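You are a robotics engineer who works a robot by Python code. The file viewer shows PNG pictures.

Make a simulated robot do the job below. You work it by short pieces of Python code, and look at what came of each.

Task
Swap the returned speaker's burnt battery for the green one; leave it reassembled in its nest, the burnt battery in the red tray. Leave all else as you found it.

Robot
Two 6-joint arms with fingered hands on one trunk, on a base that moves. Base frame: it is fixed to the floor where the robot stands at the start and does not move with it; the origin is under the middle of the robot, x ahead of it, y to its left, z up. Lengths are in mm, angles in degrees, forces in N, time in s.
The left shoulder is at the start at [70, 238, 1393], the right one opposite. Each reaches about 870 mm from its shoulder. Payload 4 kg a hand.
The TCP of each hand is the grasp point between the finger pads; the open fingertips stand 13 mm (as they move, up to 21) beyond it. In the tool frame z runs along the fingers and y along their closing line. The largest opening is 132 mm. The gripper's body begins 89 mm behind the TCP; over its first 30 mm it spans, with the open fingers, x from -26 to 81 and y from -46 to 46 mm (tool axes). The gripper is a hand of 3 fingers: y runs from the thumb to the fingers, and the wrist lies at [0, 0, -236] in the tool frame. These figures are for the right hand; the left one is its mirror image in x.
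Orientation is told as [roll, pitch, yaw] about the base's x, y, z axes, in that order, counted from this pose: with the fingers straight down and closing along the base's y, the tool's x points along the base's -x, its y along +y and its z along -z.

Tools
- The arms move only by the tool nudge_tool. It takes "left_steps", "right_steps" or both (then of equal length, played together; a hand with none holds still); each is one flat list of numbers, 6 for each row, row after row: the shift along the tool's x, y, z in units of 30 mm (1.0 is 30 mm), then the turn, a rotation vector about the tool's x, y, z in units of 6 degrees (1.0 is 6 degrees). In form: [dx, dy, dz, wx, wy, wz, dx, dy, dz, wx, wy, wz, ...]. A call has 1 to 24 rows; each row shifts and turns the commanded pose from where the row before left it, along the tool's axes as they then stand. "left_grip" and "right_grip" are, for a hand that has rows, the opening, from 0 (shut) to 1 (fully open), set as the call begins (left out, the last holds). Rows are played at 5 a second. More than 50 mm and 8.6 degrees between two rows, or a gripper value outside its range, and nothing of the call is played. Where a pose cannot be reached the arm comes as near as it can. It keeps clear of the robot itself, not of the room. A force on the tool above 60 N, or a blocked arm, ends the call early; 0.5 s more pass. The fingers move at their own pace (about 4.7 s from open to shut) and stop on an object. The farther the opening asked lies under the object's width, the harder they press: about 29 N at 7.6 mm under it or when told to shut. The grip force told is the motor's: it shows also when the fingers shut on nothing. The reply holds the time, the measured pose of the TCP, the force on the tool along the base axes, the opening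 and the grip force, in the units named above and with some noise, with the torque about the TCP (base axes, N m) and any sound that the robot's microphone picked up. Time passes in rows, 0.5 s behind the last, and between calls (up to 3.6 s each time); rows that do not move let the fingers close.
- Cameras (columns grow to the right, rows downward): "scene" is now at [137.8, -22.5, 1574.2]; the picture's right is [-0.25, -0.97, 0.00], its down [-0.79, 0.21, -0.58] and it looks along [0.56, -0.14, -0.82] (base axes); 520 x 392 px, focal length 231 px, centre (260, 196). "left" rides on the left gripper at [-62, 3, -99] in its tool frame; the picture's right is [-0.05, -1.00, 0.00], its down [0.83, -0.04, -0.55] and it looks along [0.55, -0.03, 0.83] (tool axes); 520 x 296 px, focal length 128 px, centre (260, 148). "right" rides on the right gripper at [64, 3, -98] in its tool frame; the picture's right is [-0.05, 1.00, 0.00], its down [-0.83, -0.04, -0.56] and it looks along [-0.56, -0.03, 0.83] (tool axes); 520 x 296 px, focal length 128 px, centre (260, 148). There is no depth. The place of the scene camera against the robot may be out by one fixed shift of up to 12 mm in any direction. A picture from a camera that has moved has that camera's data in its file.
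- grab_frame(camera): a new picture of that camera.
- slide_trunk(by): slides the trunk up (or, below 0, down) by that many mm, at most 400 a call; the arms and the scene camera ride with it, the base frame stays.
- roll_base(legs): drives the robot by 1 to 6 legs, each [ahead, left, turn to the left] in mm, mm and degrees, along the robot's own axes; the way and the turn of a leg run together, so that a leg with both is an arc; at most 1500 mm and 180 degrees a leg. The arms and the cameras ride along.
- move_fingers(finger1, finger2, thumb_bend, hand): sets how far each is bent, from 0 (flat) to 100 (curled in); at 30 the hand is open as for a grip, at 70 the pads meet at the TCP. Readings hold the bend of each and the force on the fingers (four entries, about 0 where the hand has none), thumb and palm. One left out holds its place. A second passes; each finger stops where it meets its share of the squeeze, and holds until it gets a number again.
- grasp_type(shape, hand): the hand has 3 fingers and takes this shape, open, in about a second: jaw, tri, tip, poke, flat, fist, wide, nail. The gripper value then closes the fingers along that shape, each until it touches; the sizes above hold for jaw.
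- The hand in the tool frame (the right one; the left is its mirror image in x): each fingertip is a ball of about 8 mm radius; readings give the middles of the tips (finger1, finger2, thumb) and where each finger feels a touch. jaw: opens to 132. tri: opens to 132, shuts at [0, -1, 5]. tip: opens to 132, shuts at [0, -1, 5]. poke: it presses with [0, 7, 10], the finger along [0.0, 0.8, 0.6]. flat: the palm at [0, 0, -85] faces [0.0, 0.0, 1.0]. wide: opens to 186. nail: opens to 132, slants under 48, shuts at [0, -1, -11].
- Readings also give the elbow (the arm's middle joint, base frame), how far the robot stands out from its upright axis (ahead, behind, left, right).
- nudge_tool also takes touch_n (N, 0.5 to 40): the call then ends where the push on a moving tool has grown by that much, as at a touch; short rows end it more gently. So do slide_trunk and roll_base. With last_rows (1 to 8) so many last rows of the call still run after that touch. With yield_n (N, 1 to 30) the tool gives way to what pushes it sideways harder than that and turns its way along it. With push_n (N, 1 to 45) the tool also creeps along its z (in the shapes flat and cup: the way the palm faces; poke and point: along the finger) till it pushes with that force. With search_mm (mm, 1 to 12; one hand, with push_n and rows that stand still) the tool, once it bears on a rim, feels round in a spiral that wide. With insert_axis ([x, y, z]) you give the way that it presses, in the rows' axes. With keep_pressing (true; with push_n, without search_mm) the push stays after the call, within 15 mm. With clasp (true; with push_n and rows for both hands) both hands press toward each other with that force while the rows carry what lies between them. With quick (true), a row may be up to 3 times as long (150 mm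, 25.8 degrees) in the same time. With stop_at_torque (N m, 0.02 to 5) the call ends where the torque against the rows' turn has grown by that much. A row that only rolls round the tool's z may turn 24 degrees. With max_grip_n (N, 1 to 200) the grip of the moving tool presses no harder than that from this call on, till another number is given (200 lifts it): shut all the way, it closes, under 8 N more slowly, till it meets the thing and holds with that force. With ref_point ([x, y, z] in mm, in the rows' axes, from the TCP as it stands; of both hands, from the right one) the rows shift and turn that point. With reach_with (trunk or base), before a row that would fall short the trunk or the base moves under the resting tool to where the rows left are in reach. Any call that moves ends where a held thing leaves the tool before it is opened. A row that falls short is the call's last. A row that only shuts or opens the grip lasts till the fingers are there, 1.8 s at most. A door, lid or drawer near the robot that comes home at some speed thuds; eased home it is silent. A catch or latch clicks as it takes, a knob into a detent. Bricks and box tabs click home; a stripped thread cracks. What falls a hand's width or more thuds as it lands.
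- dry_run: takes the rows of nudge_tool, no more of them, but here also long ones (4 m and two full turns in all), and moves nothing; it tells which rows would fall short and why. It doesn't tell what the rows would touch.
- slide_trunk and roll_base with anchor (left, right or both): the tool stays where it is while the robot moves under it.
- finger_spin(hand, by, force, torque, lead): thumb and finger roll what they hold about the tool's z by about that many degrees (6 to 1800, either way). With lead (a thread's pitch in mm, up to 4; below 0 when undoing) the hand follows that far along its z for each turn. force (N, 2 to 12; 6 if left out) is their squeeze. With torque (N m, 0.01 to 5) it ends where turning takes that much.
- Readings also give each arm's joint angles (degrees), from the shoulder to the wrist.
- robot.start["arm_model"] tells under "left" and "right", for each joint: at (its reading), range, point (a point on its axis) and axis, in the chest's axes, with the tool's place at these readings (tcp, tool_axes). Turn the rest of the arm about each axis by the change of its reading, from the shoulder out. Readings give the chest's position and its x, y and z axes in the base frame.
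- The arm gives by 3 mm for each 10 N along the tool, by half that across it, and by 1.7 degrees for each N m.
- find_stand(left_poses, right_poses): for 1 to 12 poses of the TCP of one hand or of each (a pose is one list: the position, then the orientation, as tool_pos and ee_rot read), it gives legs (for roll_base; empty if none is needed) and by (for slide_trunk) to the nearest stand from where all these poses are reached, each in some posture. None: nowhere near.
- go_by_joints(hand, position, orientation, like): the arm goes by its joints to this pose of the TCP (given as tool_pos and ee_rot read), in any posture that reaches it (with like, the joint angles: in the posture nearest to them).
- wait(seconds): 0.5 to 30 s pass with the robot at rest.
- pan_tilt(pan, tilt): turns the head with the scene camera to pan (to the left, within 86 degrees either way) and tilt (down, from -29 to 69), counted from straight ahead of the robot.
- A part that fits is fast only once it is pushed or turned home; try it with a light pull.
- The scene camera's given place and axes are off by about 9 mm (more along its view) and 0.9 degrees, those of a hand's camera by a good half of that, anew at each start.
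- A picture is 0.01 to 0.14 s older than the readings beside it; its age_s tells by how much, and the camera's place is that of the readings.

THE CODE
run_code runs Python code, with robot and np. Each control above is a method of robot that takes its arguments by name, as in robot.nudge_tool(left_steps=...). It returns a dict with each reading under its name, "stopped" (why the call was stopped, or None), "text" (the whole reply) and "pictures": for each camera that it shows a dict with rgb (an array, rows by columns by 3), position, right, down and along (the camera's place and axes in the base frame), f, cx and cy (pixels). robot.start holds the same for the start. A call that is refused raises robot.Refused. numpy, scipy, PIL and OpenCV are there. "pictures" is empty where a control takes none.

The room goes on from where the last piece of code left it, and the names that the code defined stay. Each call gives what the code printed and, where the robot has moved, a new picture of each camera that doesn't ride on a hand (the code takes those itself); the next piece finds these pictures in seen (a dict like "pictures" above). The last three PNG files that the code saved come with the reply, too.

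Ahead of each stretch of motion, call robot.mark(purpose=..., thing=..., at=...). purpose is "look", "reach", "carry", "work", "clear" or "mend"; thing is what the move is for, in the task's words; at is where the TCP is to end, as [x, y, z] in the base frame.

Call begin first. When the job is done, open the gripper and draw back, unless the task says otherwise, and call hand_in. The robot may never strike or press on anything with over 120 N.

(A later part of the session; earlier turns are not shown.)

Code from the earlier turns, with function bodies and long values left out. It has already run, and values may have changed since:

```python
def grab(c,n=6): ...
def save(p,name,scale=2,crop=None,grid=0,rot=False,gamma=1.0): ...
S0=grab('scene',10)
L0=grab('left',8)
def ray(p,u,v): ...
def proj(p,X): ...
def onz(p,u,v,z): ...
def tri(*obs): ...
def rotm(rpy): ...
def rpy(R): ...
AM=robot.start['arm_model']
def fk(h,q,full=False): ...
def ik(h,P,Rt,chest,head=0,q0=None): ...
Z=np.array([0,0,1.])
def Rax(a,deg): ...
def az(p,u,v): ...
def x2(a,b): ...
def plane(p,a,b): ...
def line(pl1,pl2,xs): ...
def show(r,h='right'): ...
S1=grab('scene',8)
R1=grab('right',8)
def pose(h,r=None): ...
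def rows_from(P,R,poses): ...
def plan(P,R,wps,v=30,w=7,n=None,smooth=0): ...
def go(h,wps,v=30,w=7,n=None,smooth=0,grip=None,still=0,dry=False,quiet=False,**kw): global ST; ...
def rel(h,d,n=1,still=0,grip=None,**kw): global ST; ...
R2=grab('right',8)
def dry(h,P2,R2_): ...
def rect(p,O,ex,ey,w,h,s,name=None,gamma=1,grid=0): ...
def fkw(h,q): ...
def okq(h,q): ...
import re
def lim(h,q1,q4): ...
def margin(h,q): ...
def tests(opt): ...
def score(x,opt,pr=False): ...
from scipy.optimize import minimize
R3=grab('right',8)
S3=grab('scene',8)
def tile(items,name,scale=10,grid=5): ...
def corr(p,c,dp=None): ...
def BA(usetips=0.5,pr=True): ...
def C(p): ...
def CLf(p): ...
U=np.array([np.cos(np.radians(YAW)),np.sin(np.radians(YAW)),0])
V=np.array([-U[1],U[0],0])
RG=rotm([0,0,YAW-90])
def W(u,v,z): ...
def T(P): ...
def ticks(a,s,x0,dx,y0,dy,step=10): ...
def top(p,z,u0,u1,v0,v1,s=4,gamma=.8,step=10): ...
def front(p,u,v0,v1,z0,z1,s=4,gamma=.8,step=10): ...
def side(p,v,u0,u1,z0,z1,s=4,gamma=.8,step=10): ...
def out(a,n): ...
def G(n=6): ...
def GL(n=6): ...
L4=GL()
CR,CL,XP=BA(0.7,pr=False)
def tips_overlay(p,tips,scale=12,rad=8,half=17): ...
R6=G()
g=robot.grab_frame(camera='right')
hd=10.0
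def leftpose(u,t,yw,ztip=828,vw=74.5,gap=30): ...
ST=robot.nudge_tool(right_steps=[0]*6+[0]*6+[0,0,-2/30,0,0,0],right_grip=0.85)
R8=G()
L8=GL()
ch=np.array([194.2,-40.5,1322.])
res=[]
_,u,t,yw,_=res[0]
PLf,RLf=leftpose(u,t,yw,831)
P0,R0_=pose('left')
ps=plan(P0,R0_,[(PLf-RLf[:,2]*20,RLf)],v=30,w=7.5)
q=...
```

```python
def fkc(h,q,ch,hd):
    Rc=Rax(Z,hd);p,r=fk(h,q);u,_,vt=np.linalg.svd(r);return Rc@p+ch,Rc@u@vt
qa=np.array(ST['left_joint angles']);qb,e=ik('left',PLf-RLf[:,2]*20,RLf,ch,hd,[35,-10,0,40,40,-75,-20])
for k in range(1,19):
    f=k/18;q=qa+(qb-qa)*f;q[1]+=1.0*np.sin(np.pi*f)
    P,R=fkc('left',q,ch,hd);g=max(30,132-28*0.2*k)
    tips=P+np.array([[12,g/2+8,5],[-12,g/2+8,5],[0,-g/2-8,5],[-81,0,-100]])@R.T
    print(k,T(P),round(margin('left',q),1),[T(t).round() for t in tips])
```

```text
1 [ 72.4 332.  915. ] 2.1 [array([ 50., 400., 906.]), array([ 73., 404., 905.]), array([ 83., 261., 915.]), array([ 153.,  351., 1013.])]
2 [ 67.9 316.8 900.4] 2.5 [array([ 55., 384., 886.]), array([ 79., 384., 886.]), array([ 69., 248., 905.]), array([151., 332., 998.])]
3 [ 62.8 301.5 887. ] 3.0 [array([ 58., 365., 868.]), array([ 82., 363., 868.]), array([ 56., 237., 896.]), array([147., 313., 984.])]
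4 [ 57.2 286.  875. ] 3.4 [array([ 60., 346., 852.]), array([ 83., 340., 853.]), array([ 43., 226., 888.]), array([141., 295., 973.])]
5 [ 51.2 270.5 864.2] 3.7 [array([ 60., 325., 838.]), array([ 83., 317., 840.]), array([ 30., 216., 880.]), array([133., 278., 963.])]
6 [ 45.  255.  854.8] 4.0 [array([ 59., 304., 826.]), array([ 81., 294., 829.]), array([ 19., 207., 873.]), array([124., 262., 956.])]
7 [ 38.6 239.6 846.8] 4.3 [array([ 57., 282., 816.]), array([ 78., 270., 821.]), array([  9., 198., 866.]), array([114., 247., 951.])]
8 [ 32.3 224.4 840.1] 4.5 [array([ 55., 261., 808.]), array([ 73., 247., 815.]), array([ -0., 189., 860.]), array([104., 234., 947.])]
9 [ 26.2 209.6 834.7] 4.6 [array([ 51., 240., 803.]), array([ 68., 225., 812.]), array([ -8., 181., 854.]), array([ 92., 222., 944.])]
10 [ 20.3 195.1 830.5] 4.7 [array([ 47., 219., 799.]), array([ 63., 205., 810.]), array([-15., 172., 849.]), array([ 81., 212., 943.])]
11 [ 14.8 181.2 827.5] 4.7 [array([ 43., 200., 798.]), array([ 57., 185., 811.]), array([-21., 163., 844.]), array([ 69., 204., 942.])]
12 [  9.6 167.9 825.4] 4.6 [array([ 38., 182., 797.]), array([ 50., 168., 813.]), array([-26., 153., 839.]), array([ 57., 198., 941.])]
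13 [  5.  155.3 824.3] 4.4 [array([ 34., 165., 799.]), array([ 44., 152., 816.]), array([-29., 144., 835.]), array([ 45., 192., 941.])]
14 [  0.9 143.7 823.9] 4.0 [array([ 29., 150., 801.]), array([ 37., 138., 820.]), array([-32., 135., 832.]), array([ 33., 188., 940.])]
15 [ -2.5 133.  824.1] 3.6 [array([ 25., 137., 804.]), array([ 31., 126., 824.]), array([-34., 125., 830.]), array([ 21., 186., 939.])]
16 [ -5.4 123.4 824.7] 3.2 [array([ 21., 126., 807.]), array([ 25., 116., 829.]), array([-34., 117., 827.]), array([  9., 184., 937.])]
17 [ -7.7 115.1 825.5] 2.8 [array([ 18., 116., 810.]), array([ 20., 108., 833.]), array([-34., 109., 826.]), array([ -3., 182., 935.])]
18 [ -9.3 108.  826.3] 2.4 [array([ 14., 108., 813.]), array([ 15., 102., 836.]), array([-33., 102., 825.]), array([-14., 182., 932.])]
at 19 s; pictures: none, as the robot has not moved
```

```python
robot.mark(purpose='reach',thing='speaker housing',at=list(PLf))
ST=robot.slide_trunk(by=-70,anchor='right');show(ST);show(ST,'left');print(ST['chest position'],ST['right_joint angles'])
def leftpath(Pe,Re,n=19,up=30,fw=22):
    ch=np.array(ST['chest position']);hd=np.degrees(np.arctan2(ST['chest axes'][0][1],ST['chest axes'][0][0]))
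    P0,R0_=pose('left');qa,_=ik('left',P0,R0_,ch,hd,ST['left_joint angles']);qb,e=ik('left',Pe,Re,ch,hd,[35,-10,0,40,40,-75,-20]);ps=[];ms=[]
    for k in range(1,n+1):
        f=k/n;q=qa+(qb-qa)*f;s=np.sin(np.pi*f);q[1]+=1.2*s
        P,R=fkc('left',q,ch,hd);P=P+np.array([fw,0,up])*s;ps.append((P,R))
        q2,e=ik('left',P,R,ch,hd,q);ms.append(margin('left',q2)-e)
    print(np.array(ms));return ps
ps=leftpath(PLf-RLf[:,2]*12,RLf)
ext=[(PLf+RLf[:,2]*d,RLf) for d in (0,5,10,15,20)]
print(robot.dry_run(left_steps=rows_from(*pose('left'),ps+ext))['text'])
```

```text
t 20.2 stop None | pos [659.9, -174.9, 857.6] rot [0.2, 0.4, -96.5] F [1.1, 0.5, -3.1] T [0.01, -0.03, -0.02] gap 103.8 gf 9.9 ff [5.0, 5.0, 0.0, 0.0, 8.9, 0.0]
     right_touch : [[11.9, 52.7, 6.4], [-12.0, 52.3, 6.0], [-0.4, -54.9, 2.6]]
t 20.2 stop None | pos [778.1, 161.3, 927.8] rot [0.0, 0.1, 10.0] F [-0.4, 0.3, 1.3] T [0.03, -0.02, 0.03] gap 131.7 gf 0.2 ff [0.0, 0.1, 0.0, 0.0, 0.0, 0.0]
     right_touch : [[11.9, 52.7, 6.4], [-12.0, 52.3, 6.0], [-0.4, -54.9, 2.6]]
[194.8, -42.4, 1323.4] [5.4, -5.3, 0.0, 106.0, -5.3, -111.0, 14.9]
[3.8 4.7 5.6 6.4 6.4 5.9 5.5 5.1 4.8 4.6 4.3 4.1 3.9 3.7 3.5 3.2 2.8 2.4
 1.9]
left hand would fall short: row 21, 22, 23, 24 (row 21: the arm would meet the robot's body; short by 5.0 mm and 0.0 degrees; the last pose is in reach with the trunk moved by -700.0 mm; with reach_with the robot looks for a place from which the rows are in reach)
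left fingertips at the last pose, as now bent (base frame): [[733.0, -115.0, 827.0], [734.0, -109.0, 803.0], [585.0, -104.0, 815.0]]
at 20 s; pictures: scene
```

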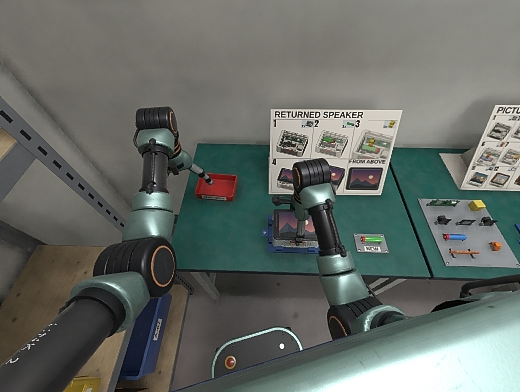

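```python
import io,contextlib
def travel(u,t,yw,zt=831):
    P,R=leftpose(u,t,yw,zt)
    with contextlib.redirect_stdout(io.StringIO()): ps=leftpath(P-R[:,2]*15,R,n=15)
    ds=[-5,0,3,6,9,12,15,18,21]
    tx=robot.dry_run(left_steps=rows_from(*pose('left'),ps+[(P+R[:,2]*d,R) for d in ds]))['text'].split('\n')[0]
    m=re.search(r'row (\d+)',tx);k=int(m.group(1)) if m else 25
    q,e=ik('left',P+R[:,2]*8,R,np.array(ST['chest position']),10,[35,-10,0,40,40,-75,-20])
    print(u,t,yw,'last ok d',ds[k-17] if k>=17 else None,q,e,tx[tx.find('('):][:70])
for u,t,yw in [(-8,74,4),(-4,74,4),(0,74,4),(4,74,4),(-10,78,4),(-6,78,4),(-14,82,4),(-18,82,4),(4,70,2),(8,70,2)]: travel(u,t,yw)
```

```text
-8 74 4 last ok d 0 [ 32.9 -13.6   0.   22.6  64.1 -79.4 -31.3] 0.0 (row 18: the arm would meet the robot's body; short by 4.0 mm and 0.0 
-4 74 4 last ok d 21 [ 36.8 -13.5   0.   15.5  65.5 -77.8 -34.4] 0.0 h
0 74 4 last ok d 21 [ 39.5 -13.5   0.   10.7  66.6 -76.6 -36.3] 1.9 h
4 74 4 last ok d 9 [ 39.7 -13.6   0.   10.7  66.5 -76.3 -36.1] 4.2 (row 21: the arm is stretched; short by 4.0 mm and 0.0 degrees; the la
-10 78 4 last ok d 3 [ 37.9 -12.9   0.   10.7  69.9 -78.7 -38.7] 4.8 (row 19: the arm is stretched; short by 4.0 mm and 0.0 degrees; the la
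-6 78 4 last ok d None [ 38.1 -13.    0.   10.7  69.9 -78.5 -38.5] 7.1 (row 16: the arm is stretched; short by 3.0 mm and 0.0 degrees; the la
-14 82 4 last ok d None [ 36.7 -12.5   0.   10.7  73.  -80.6 -40.5] 11.6 (row 16: the arm is stretched; short by 9.0 mm and 1.0 degrees; the la
-18 82 4 last ok d None [ 36.4 -12.4   0.   10.7  73.  -80.9 -40.8] 9.4 (row 16: the arm is stretched; short by 7.0 mm and 1.0 degrees; the la
4 70 2 last ok d 21 [ 41.2 -14.1   0.   10.7  62.  -76.1 -34.1] 0.4 h
8 70 2 last ok d 15 [ 41.4 -14.2   0.   10.7  61.9 -75.9 -33.8] 2.8 (row 23: the arm is stretched; short by 5.0 mm and 0.0 degrees; the la
at 20 s; pictures: scene
```

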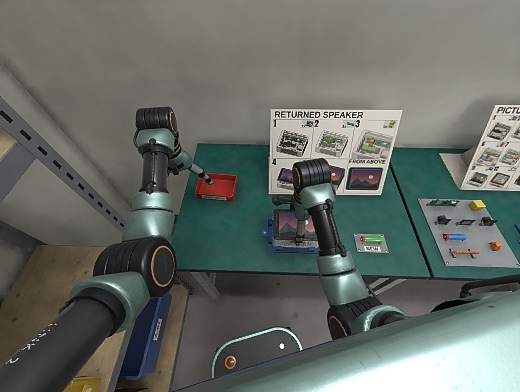

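```python
travel(-1.5,72,3)
PLf,RLf=leftpose(-1.5,72,3,830.5)
ps=leftpath(PLf-RLf[:,2]*9,RLf)
P,R=pose('right');rr=(list(R.T@np.array([0,0,-7.2])/30/4)+[0,0,0])*4+[0]*6*15
ST=robot.nudge_tool(left_steps=rows_from(*pose('left'),ps),right_steps=[float(x) for x in rr],left_grip=30/132)
show(ST);show(ST,'left');print(ST['left_joint angles'],ST['chest position'])
def tipsT(h): 
    P,R=pose(h);return np.array([T(P+R@np.array(t)) for t in ST[h+'_fingertips']])
print(tipsT('left'),T(PLf-RLf[:,2]*9),T(pose('left')[0]))
L9=GL();save(L9,'l.png',2.5,gamma=.8,grid=20)
```

```text
-1.5 72 3 last ok d 21 [ 36.5 -13.9   0.   17.8  62.7 -78.1 -32.2] 0.0 h
[3.8 4.8 5.7 6.5 6.1 5.5 5.1 4.6 4.3 3.9 3.6 3.4 3.1 2.9 2.6 2.3 2.  1.5
 0.9]
t 24.5 stop None | pos [660.5, -175.5, 852.1] rot [0.1, 0.4, -96.5] F [1.7, 0.8, -0.4] T [0.01, -0.03, 0.0] gap 103.1 gf 10.0 ff [5.0, 5.0, 0.0, 0.1, 8.7, 0.0]
     right_touch : [[12.0, 52.9, 5.3], [-12.5, 53.2, 6.5], [0.5, -55.3, 3.3]]
     left joints allow a turn about the tool's z of : [140.0, -200.0]
     right joints allow a turn about the tool's z of : [150.0, -180.0]
t 24.5 stop None | pos [669.8, -76.7, 822.2] rot [-0.5, -72.2, -93.1] F [0.1, 0.4, -0.1] T [-0.03, 0.01, 0.06] gap 30.7 gf 0.1 ff [0.0, 0.0, 0.1, 0.0, 0.0, 0.0]
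     right_touch : [[12.0, 52.9, 5.3], [-12.5, 53.2, 6.5], [0.5, -55.3, 3.3]]
     left joints allow a turn about the tool's z of : [140.0, -200.0]
     right joints allow a turn about the tool's z of : [150.0, -180.0]
[31.8, -12.8, 0.0, 28.4, 61.6, -82.1, -27.7] [194.5, -43.1, 1323.1]
[[ 22.6  91.1 832.1]
 [ 21.5  97.6 809.2]
 [-25.7  93.4 820.5]] [ -1.9  98.1 823.4] [ -1.3  97.9 822.2]
at 24 s; pictures: scene, l.png
```

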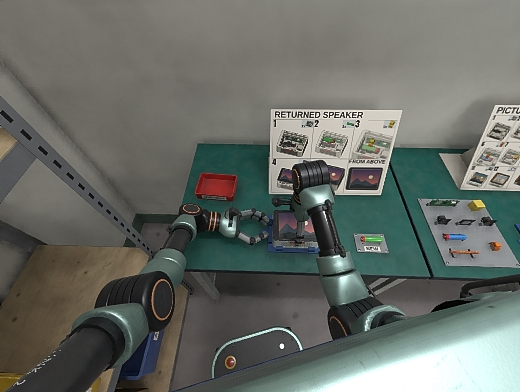

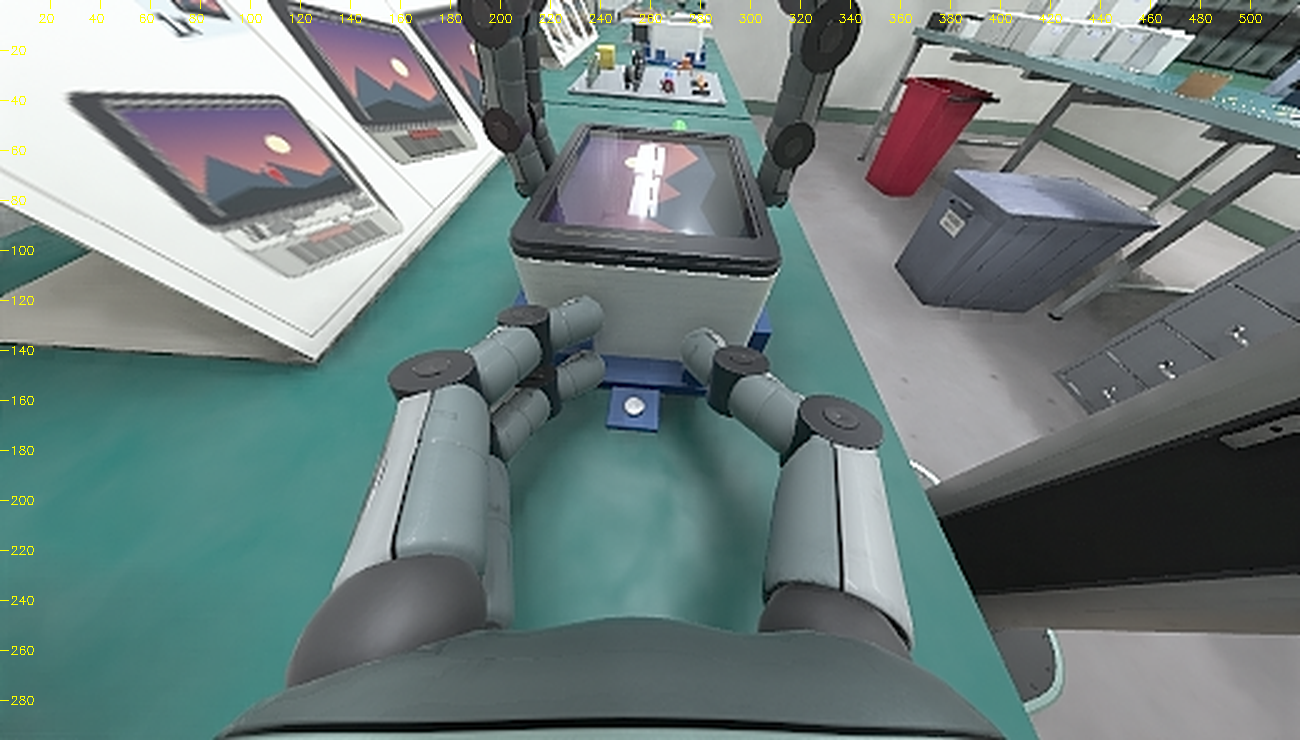

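```python
save(L9,'l0.png',8,(185,35,335,125),gamma=.7,grid=10)
robot.mark(purpose='work',thing='speaker housing',at=list(PLf))
ST=robot.nudge_tool(left_steps=[0,0,0.1,0,0,0]*6,touch_n=18);show(ST,'left');show(ST);print(tipsT('left'),ST['left_joint angles'],T(pose('left')[0]))
L10=GL();save(L10,'l.png',5,(140,30,370,200),gamma=.8,grid=10)
```

```text
t 26.2 stop None | pos [671.7, -86.2, 819.2] rot [0.5, -72.3, -93.6] F [-1.7, 12.5, 7.8] T [-0.03, -0.1, 0.24] gap 30.4 gf 0.0 ff [6.4, 8.5, 0.1, 0.0, 0.4, 0.0]
     left_touch : [[-15.2, 19.6, 13.0], [15.7, 20.6, 11.7], None]
     right_touch : [[12.1, 54.1, 5.4], [-11.2, 53.5, 6.9], [0.0, -54.2, 3.0]]
     left joints allow a turn about the tool's z of : [140.0, -210.0]
t 26.2 stop None | pos [660.3, -175.0, 852.1] rot [0.2, 0.2, -96.4] F [1.5, -3.3, -0.1] T [-0.01, 0.0, 0.01] gap 103.1 gf 9.5 ff [5.5, 5.6, 0.0, 0.1, 8.1, 0.0]
     left_touch : [[-15.2, 19.6, 13.0], [15.7, 20.6, 11.7], None]
     right_touch : [[12.1, 54.1, 5.4], [-11.2, 53.5, 6.9], [0.0, -54.2, 3.0]]
     left joints allow a turn about the tool's z of : [140.0, -210.0]
[[ 22.8  82.2 829.4]
 [ 21.1  89.8 806.7]
 [-22.6  84.  817.4]] [34.6, -13.6, 0.0, 22.0, 62.5, -79.2, -30.5] [  1.7  88.7 819.2]
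at 26 s; pictures: scene, l0.png, l.png
```

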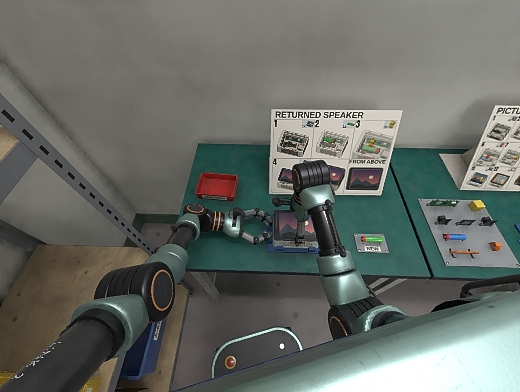

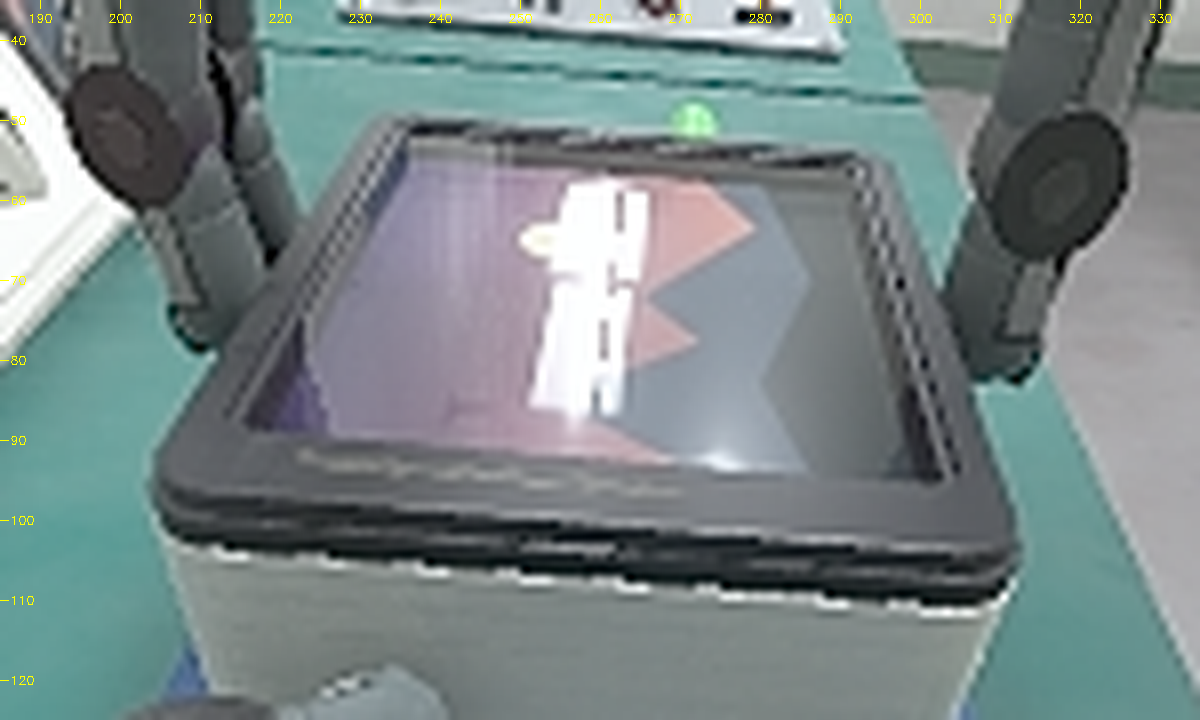

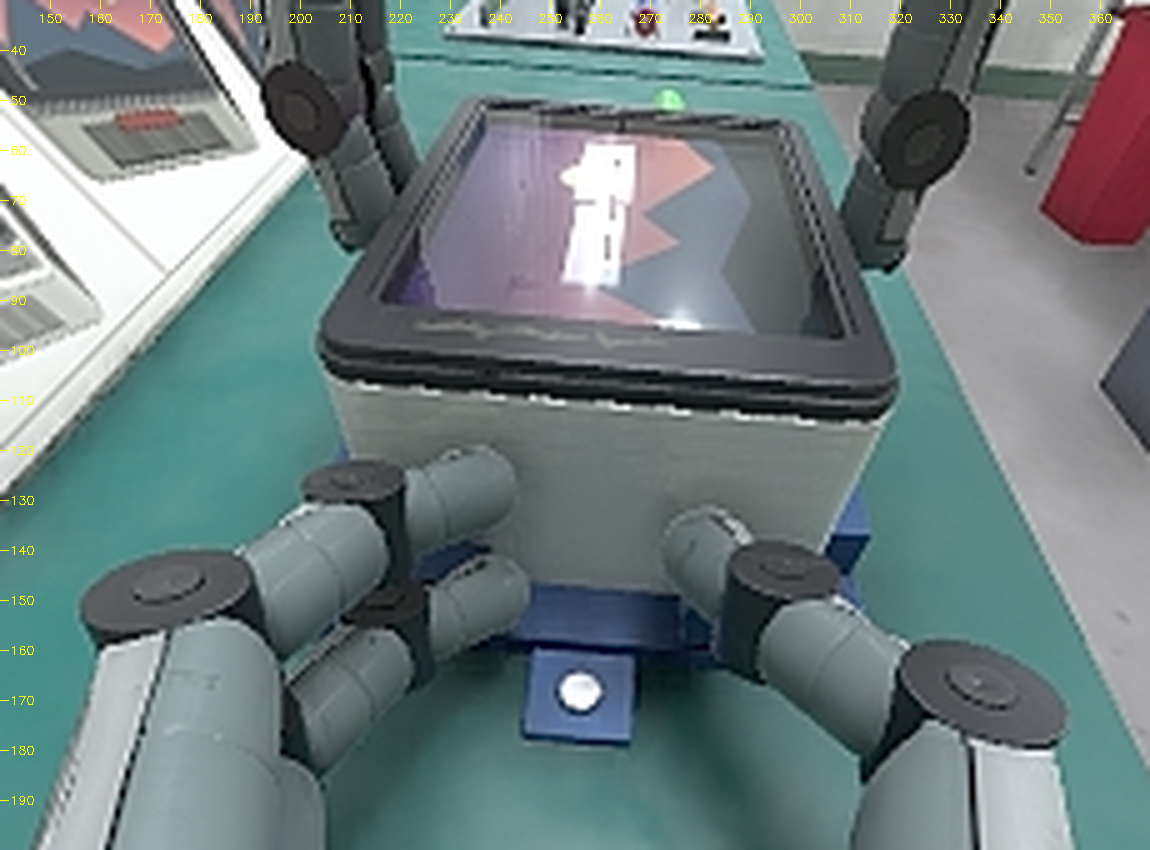

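```python
def dryrel(h,d,n=3):
    P,R=pose(h);print(robot.dry_run(**{h+'_steps':[float(x) for x in (list(R.T@np.array(d)/30/n)+[0,0,0])*n]})['text'].split('\n')[0])
d=5.5*Z+4*U-3*V
dryrel('left',d)
rel('left',d,n=3,still=2);show(ST);print(tipsT('left'),ST['left_joint angles'],T(pose('left')[0]))
```

```text
every row is in reach
t 27.7 stop None | pos [671.5, -85.8, 820.8] rot [-1.0, -72.0, -92.4] F [-7.6, 21.3, 3.9] T [0.02, -0.01, 0.2] gap 28.2 gf 0.1 ff [9.4, 10.7, 0.1, 0.0, 3.4, 0.0]
     left_mean force : [-7.17, 21.22, 3.28]
     left_touch : [[-15.1, 20.4, 13.8], [15.6, 20.6, 11.2], [-4.4, -27.3, 14.4]]
     right_mean force : [2.7, -3.75, -1.9]
     right_touch : [[12.4, 53.5, 4.9], [-12.8, 54.0, 4.8], [0.1, -53.7, 3.0]]
     left joints allow a turn about the tool's z of : [140.0, -210.0]
t 27.7 stop None | pos [660.1, -175.0, 852.3] rot [0.2, 0.1, -96.5] F [2.8, -3.1, -0.5] T [-0.02, 0.0, 0.01] gap 103.2 gf 10.3 ff [5.6, 5.7, 0.0, 0.1, 7.7, 0.0]
     left_mean force : [-7.17, 21.22, 3.28]
     left_touch : [[-15.1, 20.4, 13.8], [15.6, 20.6, 11.2], [-4.4, -27.3, 14.4]]
     right_mean force : [2.7, -3.75, -1.9]
     right_touch : [[12.4, 53.5, 4.9], [-12.8, 54.0, 4.8], [0.1, -53.7, 3.0]]
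     left joints allow a turn about the tool's z of : [140.0, -210.0]
[[ 22.8  82.2 830.7]
 [ 20.8  90.1 808.2]
 [-22.9  84.5 819.2]] [34.8, -13.7, 0.0, 22.2, 62.0, -79.3, -29.7] [  1.5  89.1 820.8]
at 28 s; pictures: scene
```

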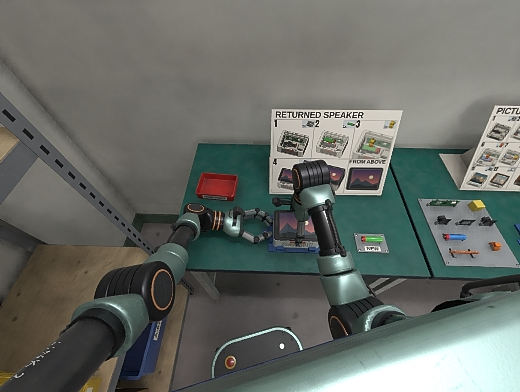

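```python
def seq(h,ds,still=0,grip=None,**kw):
    global ST
    P,R=pose(h);rows=[]
    for d in ds: rows+=list(R.T@np.array(d,float)/30)+[0,0,0]
    a={h+'_steps':[float(x) for x in rows+[0]*6*still]}
    if grip is not None:a[h+'_grip']=grip
    ST=robot.nudge_tool(**a,**kw);show(ST,h);return ST
robot.mark(purpose='mend',thing='speaker housing',at=list(W(5,88,824)))
seq('left',[6*V+1*Z,5*V+0.5*Z,0*V,-4*V,-4*V,-3*V],still=2);print(tipsT('left'),ST['left_joint angles'],T(pose('left')[0]))
```

```text
t 29.8 stop None | pos [673.2, -85.7, 821.8] rot [-1.7, -72.0, -91.1] F [-5.3, 19.7, 6.1] T [0.07, 0.14, 0.43] gap 30.4 gf 0.1 ff [11.8, 15.5, 0.1, 0.0, 0.1, 0.0]
     left_mean force : [-6.21, 19.84, 5.1]
     left_touch : [[-16.0, 25.5, 15.4], [16.3, 19.4, 13.6], None]
     right_mean force : [1.96, -3.72, -0.84]
     right_touch : [[12.5, 54.8, 5.1], [-11.5, 53.6, 4.5], [-0.3, -53.8, 2.6]]
     left joints allow a turn about the tool's z of : [0.0, -200.0]
[[ 30.2  81.5 831.5]
 [ 24.2  91.3 808.5]
 [-21.2  84.5 820.2]] [33.7, -13.7, 0.0, 24.6, 61.7, -79.6, -28.1] [  3.2  89.4 821.8]
at 30 s; pictures: scene
```

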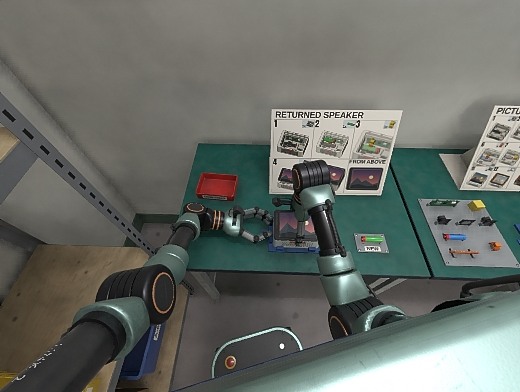

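```python
L11=GL();R11=G();COVER_SEAT=pose('right');print(T(COVER_SEAT[0]))
robot.mark(purpose='work',thing='speaker cover',at=list(W(0.5,-1,860)))
seq('right',[0*Z,0*Z]+[2*Z]*4,still=2,grip=0.7,max_grip_n=20);show(ST,'left')
L12=GL();tile([(L11,(185,35,335,185),4.5),(L12,(185,35,335,185),4.5)],'l.png',grid=10)
```

```text
[  0.4  -1.  852.6]
t 31.5 stop None | pos [660.2, -174.8, 859.6] rot [0.4, 0.2, -96.3] F [0.4, -1.3, -4.3] T [0.01, -0.1, 0.0] gap 102.4 gf 19.9 ff [10.0, 10.0, 0.1, 0.0, 18.2, 0.1]
     left_mean force : [-11.17, 20.45, 7.69]
     left_touch : [[-16.2, 22.9, 13.8], [15.8, 22.2, 13.4], None]
     right_mean force : [2.31, -1.21, -5.44]
     right_touch : [[11.4, 54.3, 4.6], [-11.9, 54.1, 5.6], [0.6, -54.1, 4.0]]
     right joints allow a turn about the tool's z of : [150.0, -180.0]
t 31.5 stop None | pos [671.8, -84.7, 821.3] rot [-1.3, -71.6, -91.9] F [-11.0, 20.4, 7.7] T [0.28, -0.01, 0.33] gap 30.5 gf 0.2 ff [1.9, 21.8, 0.0, 0.0, 0.2, 0.0]
     left_mean force : [-11.17, 20.45, 7.69]
     left_touch : [[-16.2, 22.9, 13.8], [15.8, 22.2, 13.4], None]
     right_mean force : [2.31, -1.21, -5.44]
     right_touch : [[11.4, 54.3, 4.6], [-11.9, 54.1, 5.6], [0.6, -54.1, 4.0]]
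     right joints allow a turn about the tool's z of : [150.0, -180.0]
at 32 s; pictures: scene, l.png
```

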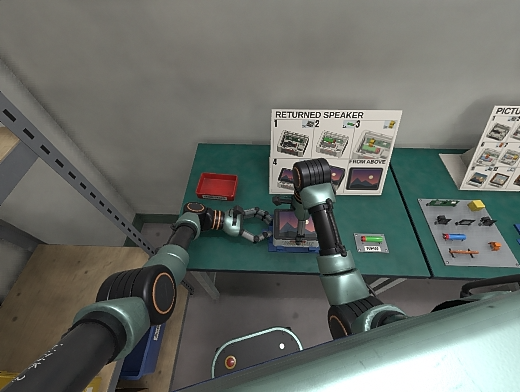

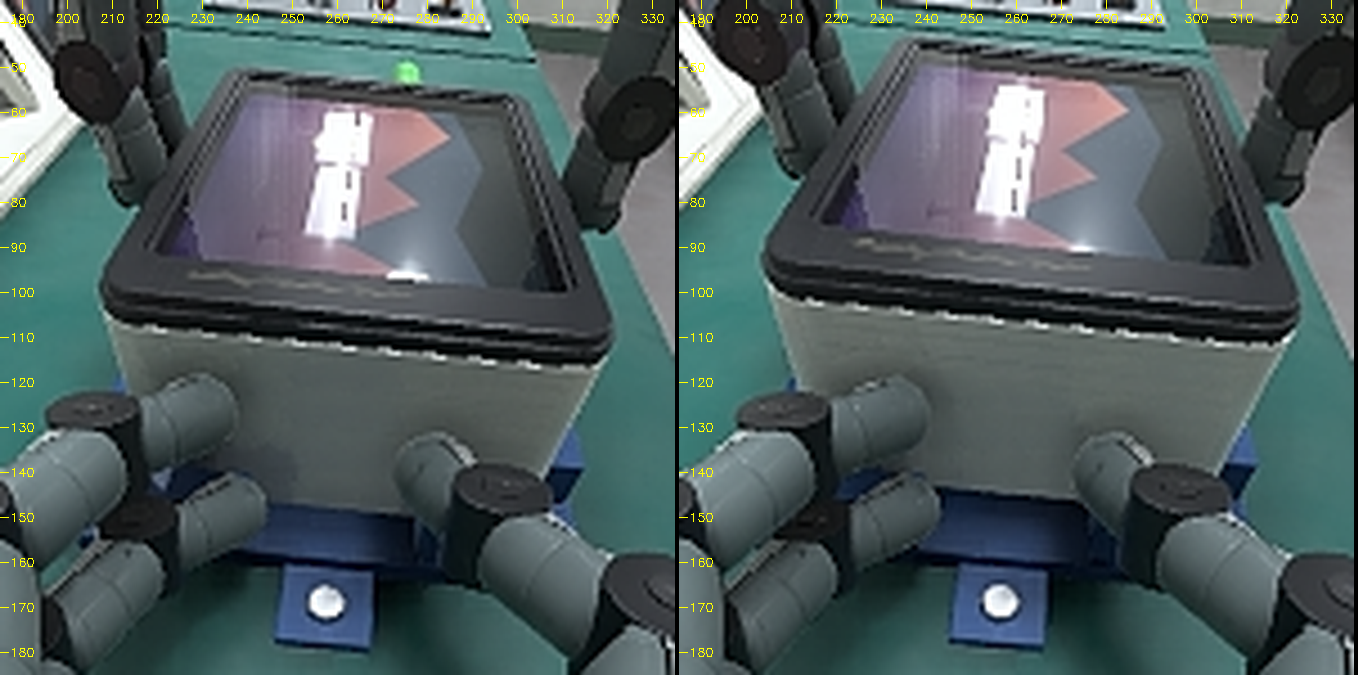

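```python
def ontool(p,u,v,x):
    P,R=p['tool'];o,d=ray(p,u,v);o=R.T@(o-P);d=R.T@d;return o+d*(x-o[0])/d[0]
q=CLf(L9)
print('tip',ontool(q,232,126,-12),'dist',ontool(q,209,126.5,-21),'mid',ontool(q,172.5,148.5,-22),'midedge',ontool(q,155,152,-22))
print('thumb',ontool(q,281,140,0),ontool(q,296.5,143.5,-9),ontool(q,336.5,167,-10))
BLc=XP['BL'];TLc=tri((S0,232,96),(S1,257.6,126.8),(S3,270,126.7))[0];BLs=tri((S0,241,169),(S1,258,204.7),(S3,268,204))[0]
up=TLc-BLs;print(BLs,TLc,np.linalg.norm(up));up=up-V*(up@V);up/=np.linalg.norm(up);print(up)
S12=grab('scene',8)
ims=[rect(p,BLc+up*290,-V,-up,450,150,3) for p in (C(R2),C(R3),C(R1))]+[rect(S12,BLs+up*290,-V,-up,450,150,3)]
out(np.vstack(ims[:2]+ims[3:]),'a.png')
tile([(S0,(425,148,500,195)),(S3,(485,220,520,275))],'b.png',scale=12)
```

```text
tip [-12.   25.9  15.4] dist [-21.   40.1  -6.6] mid [-22.   50.5 -40.2] midedge [-22.   58.  -44.1]
thumb [  0.  -24.5  11.5] [ -9.  -33.8  -9. ] [-10.  -53.3 -39.2]
[ 838.6 -114.1  788.9] [ 987.6 -127.7 1053.8] 304.2647771601513
[ 0.5 -0.1  0.9]
at 32 s; pictures: a.png, b.png
```

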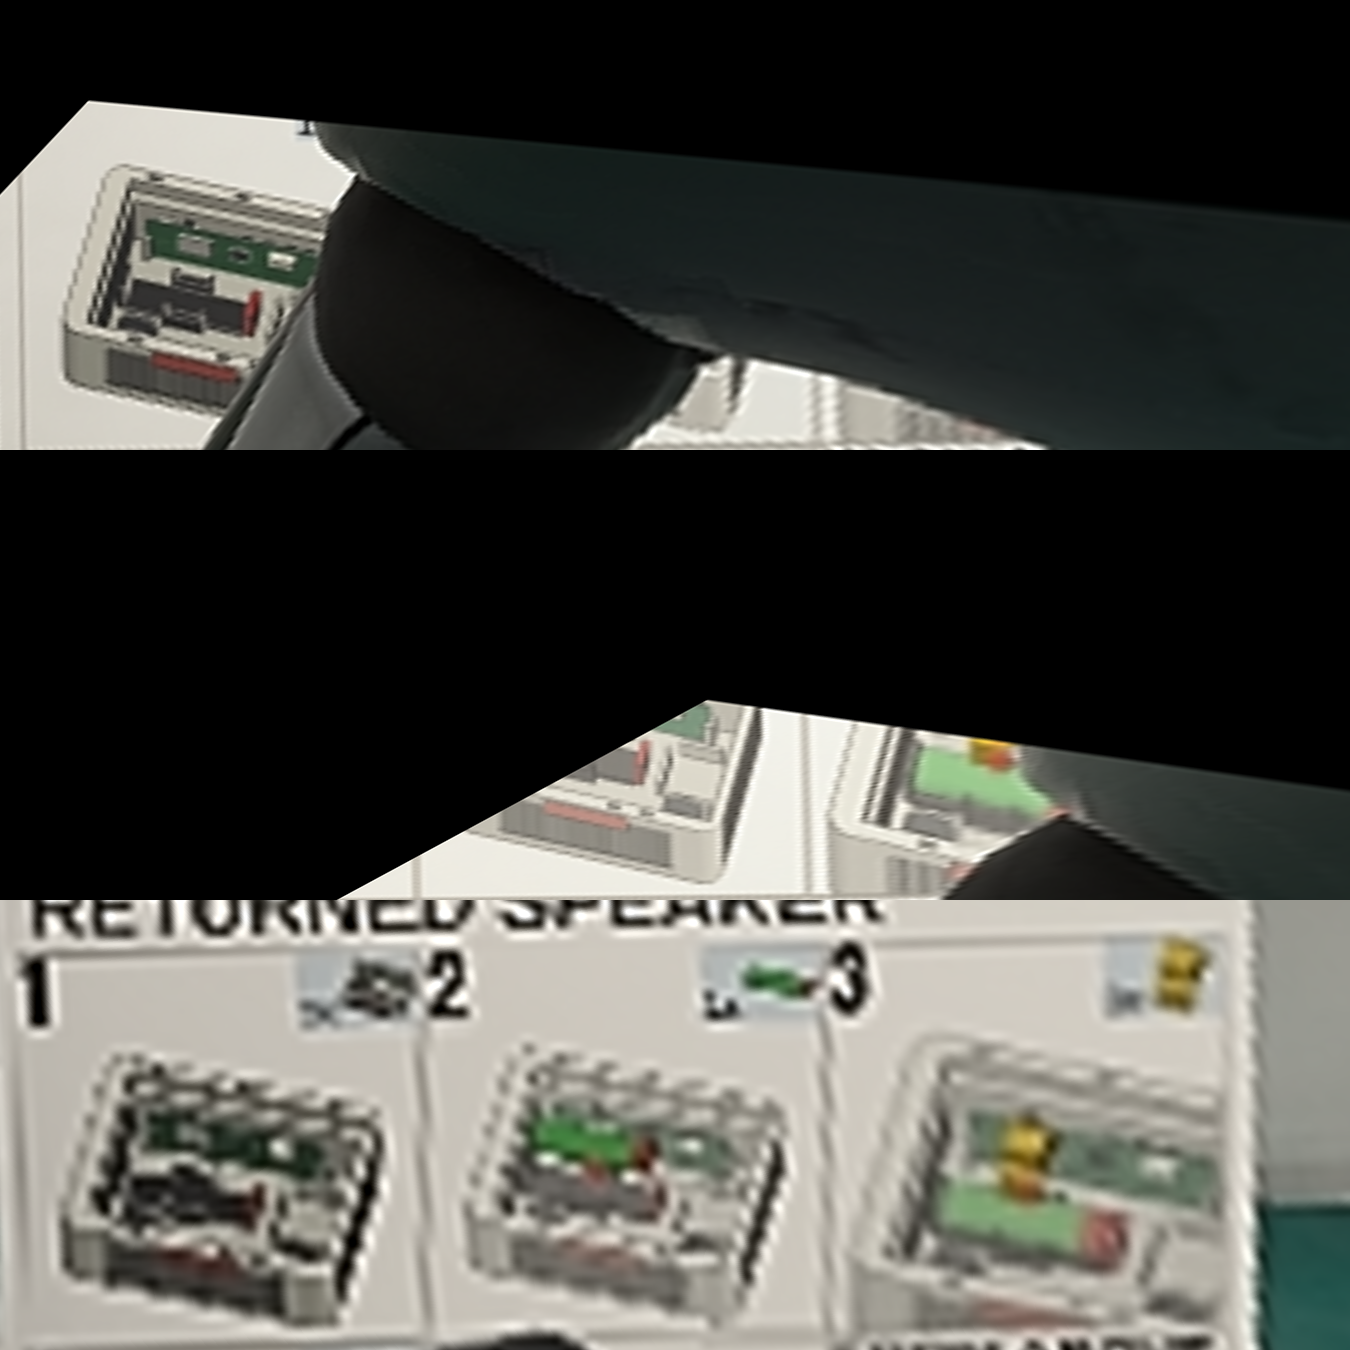

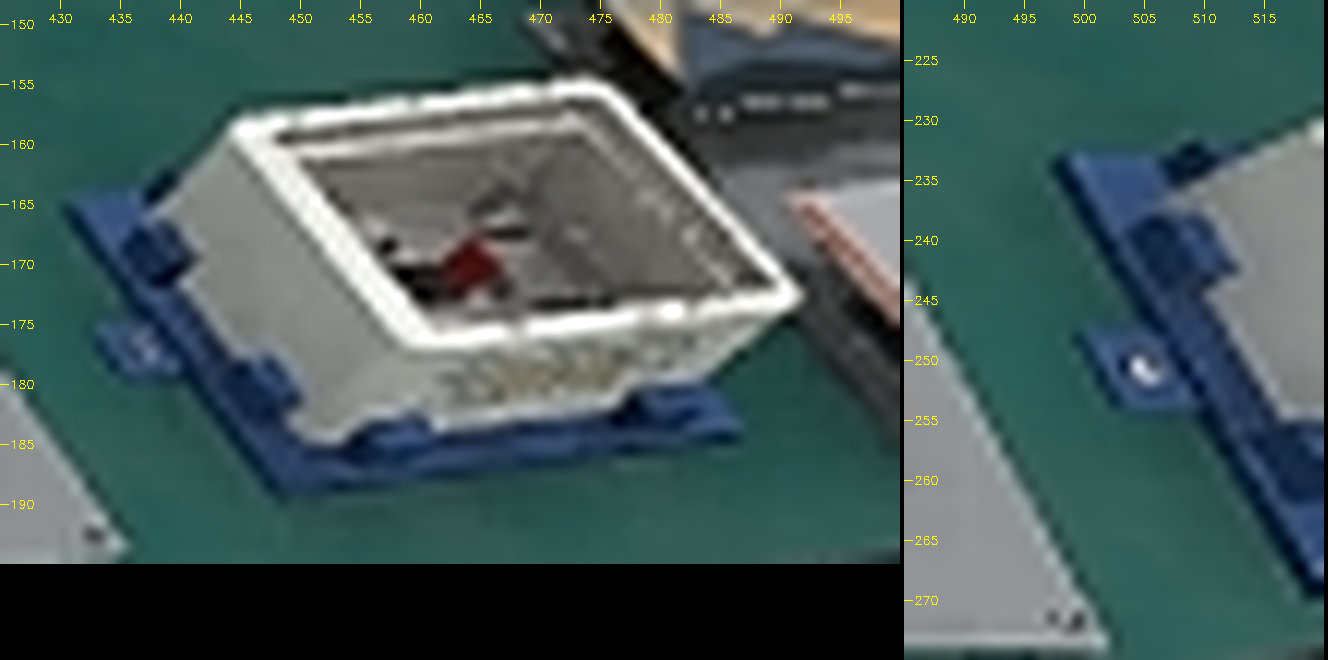

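```python
def margin(h,q):
    rg=np.array(AM[h]['range']);m=np.minimum(q-rg[:,0],rg[:,1]-q);m[2]=99;m[3]=min(m[3],(q[3]-18)/5)
    m[1]=2*(q[1]-np.interp(q[0],[15,25,30,35,45,55,65],[-9.4,-11.3,-12.5,-14.1,-17.2,-19.8,-22]));return m.min()
def scoreB(x,pr=False):
    ch=np.array(x[:3]);hd=x[3];t=np.clip(x[4],60,77);RL=Rax(U,-t)@RG
    TS=[('left',W(0,50,823),RL,[35,-10,0,40,40,-75,-20]),('right',W(0,0,875),RG,None),('right',W(-5,22,810),RG,None),('right',W(-5,22,865),RG,None),('right',(728,-415,790),RG,None)]
    ms=[]
    for h,P,R,q0 in TS:
        q,e=ik(h,P,R,ch,hd,q0);ms.append(margin(h,q)-e/2)
        if pr:print('  ',h,T(P),q,e,round(ms[-1],1))
    return -min(ms)+max(0,x[1]-25)*.2
for zfix in (1323,1300,1280):
    f=lambda y:scoreB([y[0],y[1],zfix,y[2],y[3]])
    x0=np.array([160,0,2.,70])
    s=minimize(f,x0,method='Nelder-Mead',options=dict(maxfev=200,initial_simplex=np.vstack([x0,x0+np.diag([-15,15,-3,4])])))
    print(zfix,s.x,-s.fun);scoreB([s.x[0],s.x[1],zfix,s.x[2],s.x[3]],True)
```

```text
1323 [143.6  20.9  -0.3  60.1] -0.15012755958038185
   left [  0.  50. 823.] [ 42.3 -16.3   0.   17.2  53.6 -67.1 -20.7] 0.0 -0.2
   right [  0.   0. 875.] [  21.    -7.1    0.    87.7   -6.9 -108.8    6.6] 0.0 6.2
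   right [ -5.  22. 810.] [ 18.9  -9.3   0.   78.3  -8.9 -97.5   8.2] 0.0 1.6
   right [ -5.  22. 865.] [  20.2  -10.4    0.    86.4  -10.2 -106.8    7. ] 0.0 -0.1
   right [  95.4 -231.5  790. ] [ 44.6  18.7   0.   29.6  13.6 -76.3 -10.4] 0.0 2.3
1300 [131.1  -1.6   2.3  60.1] 0.33010678345462596
   left [  0.  50. 823.] [ 43.6 -16.6   0.   19.7  51.8 -71.1 -18.3] 0.0 0.3
   right [  0.   0. 875.] [  22.8   -7.1    0.    89.3   -7.1 -112.2    9. ] 0.0 2.8
   right [ -5.  22. 810.] [  20.3   -9.5    0.    80.5   -9.1 -101.    10.5] 0.0 1.8
   right [ -5.  22. 865.] [  22.1  -10.6    0.    87.8  -10.4 -110.1    9.3] 0.0 0.4
   right [  95.4 -231.5  790. ] [ 39.8  20.3   0.   41.8  15.5 -83.8  -6.2] 0.0 4.8
1280 [114.4  13.1  -0.3  38.5] 1.4402633063014783
   left [  0.  50. 823.] [ 43.1 -15.9   0.   25.2  51.4 -72.7 -13.5] 0.0 1.4
   right [  0.   0. 875.] [  28.3   -7.9    0.    84.4   -7.5 -112.9    7.2] 0.0 2.1
   right [ -5.  22. 810.] [  25.4  -10.2    0.    76.4   -9.4 -102.1    8.8] 0.0 2.4
   right [ -5.  22. 865.] [  27.5  -11.2    0.    83.2  -10.6 -111.     7.7] 0.0 1.5
   right [  95.4 -231.5  790. ] [ 51.9  17.7   0.   25.2  11.  -78.8 -10. ] 0.0 1.4
at 32 s; pictures: none, as the robot has not moved
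```

```python
RL=Rax(U,-75)@RG
def scoreB(x,pr=False):
    ch=np.array(x[:3]);hd=x[3]
    TS=[('left',W(0,50,823),RL,[35,-10,0,40,40,-75,-20]),('right',W(0,0,875),RG,None),('right',W(-5,22,810),Rax(U,2)@RG,None),('right',W(-5,22,865),Rax(U,3)@RG,None),('right',(728,-410,790),RG,None)]
    ms=[]
    for h,P,R,q0 in TS:
        q,e=ik(h,P,R,ch,hd,q0);ms.append(margin(h,q)-e/2)
        if pr:print('  ',h,T(P),q,e,round(ms[-1],1))
    return -min(ms)+max(0,x[1]-20)*.2
for zfix in (1323,1300,1280):
    f=lambda y:scoreB([y[0],y[1],zfix,y[2]])
    x0=np.array([160,0,0.])
    s=minimize(f,x0,method='Nelder-Mead',options=dict(maxfev=200,initial_simplex=np.vstack([x0,x0+np.diag([-15,15,-3])])))
    print(zfix,s.x,-s.fun);scoreB([s.x[0],s.x[1],zfix,s.x[2]],True)
```

```text
1323 [191.4  19.8   0.5] -0.3295561369314868
   left [  0.  50. 823.] [ 36.1 -14.6   0.   16.4  68.9 -73.1 -33.2] 0.0 -0.3
   right [  0.   0. 875.] [  12.2   -7.7    0.   100.    -8.1 -112.2    5.6] 0.0 2.8
   right [ -5.  22. 810.] [   9.3   -9.     0.    91.3   -7.  -100.5    7.2] 0.0 0.8
   right [ -5.  22. 865.] [  11.    -9.6    0.    99.3   -6.8 -110.     6.5] 0.0 -0.3
   right [  94.9 -226.5  790. ] [ 27.1  22.4   0.   57.1  19.8 -86.4  -4.9] 0.0 7.8
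1300 [170.   20.    0.2] 0.3026935819648173
   left [  0.  50. 823.] [ 37.4 -14.6   0.   19.5  68.1 -74.5 -28.9] 0.0 0.3
   right [  0.   0. 875.] [  17.2   -7.6    0.    97.4   -8.  -114.7    5.8] 0.0 0.3
   right [ -5.  22. 810.] [  13.8   -9.     0.    89.6   -6.9 -103.3    7.4] 0.0 0.7
   right [ -5.  22. 865.] [  16.    -9.4    0.    96.9   -6.6 -112.6    6.9] 0.0 0.3
   right [  94.9 -226.5  790. ] [ 32.2  21.6   0.   53.8  18.1 -88.1  -5.7] 0.0 7.2
1280 [144.2  11.5  -0.5] -0.9499999999999857
   left [  0.  50. 823.] [ 43.3 -13.    0.   13.8  70.4 -74.9 -29.2] 0.0 -0.8
   right [  0.   0. 875.] [  23.2   -9.6    0.    92.    -9.8 -115.     5.7] 1.9 -0.9
   right [ -5.  22. 810.] [  19.6  -10.7    0.    84.9   -8.4 -104.5    7.6] 0.0 -0.9
   right [ -5.  22. 865.] [  22.   -11.2    0.    91.7   -8.1 -113.4    7. ] 0.0 -0.9
   right [  94.9 -226.5  790. ] [ 39.3  18.8   0.   47.2  14.4 -88.2  -6.5] 0.0 5.8
at 32 s; pictures: none, as the robot has not moved
```

```python
Ppre=W(0,128,826)
for ch_,hd_ in [((194.5,-43,1323),10),((194.5,-43,1300),10),((181,-15,1300),5),((168,13,1300),0.2)]:
    q,e=ik('left',Ppre,RL,np.array(ch_),hd_,[35,-10,0,40,40,-75,-20]);q2,e2=ik('right',W(0,0,851),RG,np.array(ch_),hd_);print(q,e,round(margin('left',q),1),q2,e2)
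robot.mark(purpose='mend',thing='speaker housing',at=list(Ppre))
P,R=pose('left')
ps=plan(P-6*V+2*U,R,[(P+12*V+2*Z,R),(Ppre,RL)],v=7,w=1.5)
P,R=pose('right');rr=(list(R.T@np.array([0,0,-8.])/30/4)+[0,0,0])*4+[0]*6*(len(ps)-4)
ST=robot.nudge_tool(left_steps=rows_from(pose('left')[0]-6*V+2*U,pose('left')[1],ps),right_steps=[float(x) for x in rr],left_grip=1.0)
show(ST);show(ST,'left');print(T(pose('left')[0]),T(pose('right')[0]))
```

```text
[ 41.6  -9.5   0.   10.7  66.1 -83.8 -36.8] 9.2 -1.5 [   5.6   -5.7    0.   104.    -6.  -109.6   15.2] 0.0
[ 37.1  -9.8   0.   22.7  64.9 -87.9 -29.8] 0.0 0.9 [   6.8   -6.1    0.   106.9   -6.5 -113.7   14.7] 0.0
[ 33.9  -8.4   0.   28.9  67.3 -86.3 -26.5] 0.0 2.2 [  11.5   -7.3    0.   100.7   -7.7 -112.3   10.2] 0.0
[ 32.2  -7.    0.   32.2  69.7 -83.9 -24.4] 0.0 2.8 [  16.3   -8.4    0.    94.    -8.6 -110.4    6.2] 0.0
t 33.3 stop None | pos [660.6, -174.6, 852.2] rot [-0.1, 0.5, -96.4] F [-0.1, 2.9, -1.6] T [0.01, 0.05, 0.0] gap 102.2 gf 19.9 ff [9.9, 9.8, 0.0, 0.0, 19.5, 0.1]
     left hand out of reach, approached as far as the arm can : row 6 (row 6: the arm is stretched; short by 6.0 mm and 1.0 degrees)
     right_touch : [[11.7, 53.7, 5.7], [-11.4, 53.5, 5.4], [0.3, -54.5, 3.7]]
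     left joints allow a turn about the tool's z of : [140.0, -210.0]
     right joints allow a turn about the tool's z of : [150.0, -180.0]
t 33.3 stop None | pos [672.8, -64.0, 828.2] rot [0.6, -73.7, -95.7] F [0.4, -0.1, 0.0] T [-0.02, -0.01, -0.04] gap 131.6 gf 0.2 ff [0.0, 0.0, 0.0, 0.0, 0.0, 0.0]
     left hand out of reach, approached as far as the arm can : row 6 (row 6: the arm is stretched; short by 6.0 mm and 1.0 degrees)
     right_touch : [[11.7, 53.7, 5.7], [-11.4, 53.5, 5.4], [0.3, -54.5, 3.7]]
     left joints allow a turn about the tool's z of : [140.0, -210.0]
     right joints allow a turn about the tool's z of : [150.0, -180.0]
[  0.3 110.9 828.2] [  0.9  -0.4 852.2]
at 33 s; pictures: scene
```

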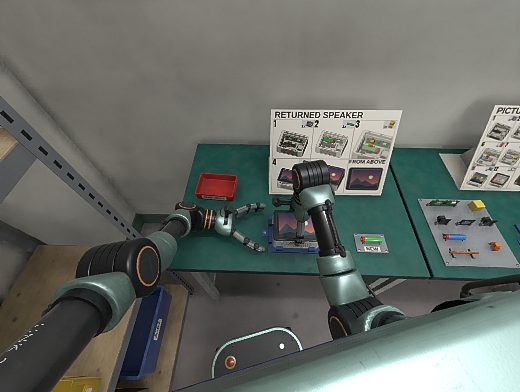

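```python
robot.mark(purpose='reach',thing='speaker housing',at=list(W(0,56,823)))
seq('right',[0*Z],grip=0.92)
ST=robot.slide_trunk(by=-23,anchor='both');show(ST);show(ST,'left');print(ST['chest position'])
if ST['stopped'] is None:
    ST=robot.roll_base(legs=[[-21.5,58,-9.7]],anchor='both');show(ST);show(ST,'left')
def chest(): return np.array(ST['chest position']),np.degrees(np.arctan2(ST['chest axes'][0][1],ST['chest axes'][0][0]))
print(chest(),T(pose('left')[0]),T(pose('right')[0]),ST['left_joint angles'],ST['right_joint angles'])
go('left',[(W(0,56,823),RL),(W(0,40,823),RL)],v=4,dry=True)
L13=GL();save(L13,'l.png',2.5,gamma=.8,grid=20)
```

```text
t 34.6 stop None | pos [660.3, -175.5, 851.6] rot [0.1, 0.4, -96.3] F [-0.3, 0.4, 0.2] T [-0.01, 0.02, -0.01] gap 121.7 gf 0.0 ff [0.1, 0.1, 0.1, 0.1, 0.0, 0.0]
     left_mean force : [-0.17, -0.06, -0.06]
     right_mean force : [0.38, 1.03, -0.28]
     right joints allow a turn about the tool's z of : [150.0, -180.0]
t 35.9 stop None | pos [660.4, -175.2, 851.8] rot [0.1, 0.4, -96.3] F [-0.2, -0.3, -0.7] T [0.01, 0.03, -0.01] gap 121.8 gf 0.1 ff [0.0, 0.1, 0.1, 0.0, 0.0, 0.0]
     left hand out of reach, approached as far as the arm can : row 1
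t 35.9 stop None | pos [673.2, -64.9, 828.1] rot [0.6, -73.7, -95.8] F [-0.1, -0.2, 0.3] T [0.0, 0.01, -0.01] gap 131.6 gf 0.1 ff [0.0, 0.1, 0.0, 0.1, 0.0, 0.0]
     left hand out of reach, approached as far as the arm can : row 1
[194.7, -42.5, 1320.2]
t 38.5 stop None | pos [660.0, -177.0, 851.3] rot [0.1, 0.5, -96.7] F [0.2, 0.1, -0.7] T [-0.03, 0.04, -0.03] gap 121.8 gf 0.0 ff [0.1, 0.0, 0.1, 0.0, 0.0, 0.1]
     cut short : leg 1
t 38.5 stop None | pos [673.7, -67.0, 826.4] rot [0.0, -73.8, -95.7] F [-0.4, 0.6, -0.2] T [0.0, 0.0, -0.03] gap 131.6 gf 0.0 ff [0.0, 0.0, 0.0, 0.0, 0.0, 0.0]
     cut short : leg 1
(array([ 176.8,  -11.4, 1321. ]), np.float64(4.180734765328738)) [  1.5 108.  826.4] [  0.5  -2.9 851.3] [46.2, -9.6, 0.0, 2.0, 70.7, -77.2, -39.6] [11.2, -6.6, 0.0, 98.0, -6.5, -109.0, 9.9]
18 left hand would fall short: row 7, 11, 18 (row 7: the arm is stretched; short by 5.0 mm and 0.0 degrees; the last pose is in reach with the trunk moved by -700.0 mm; with reach_with the robot looks for a place from which the rows are in reach)
left fingertips at the last pose, as now bent (base frame): [[736.0, -150.0, 835.0], [737.0, -144.0, 812.0], [588.0, -129.0, 824.0]]
at 38 s; pictures: scene, l.png
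```

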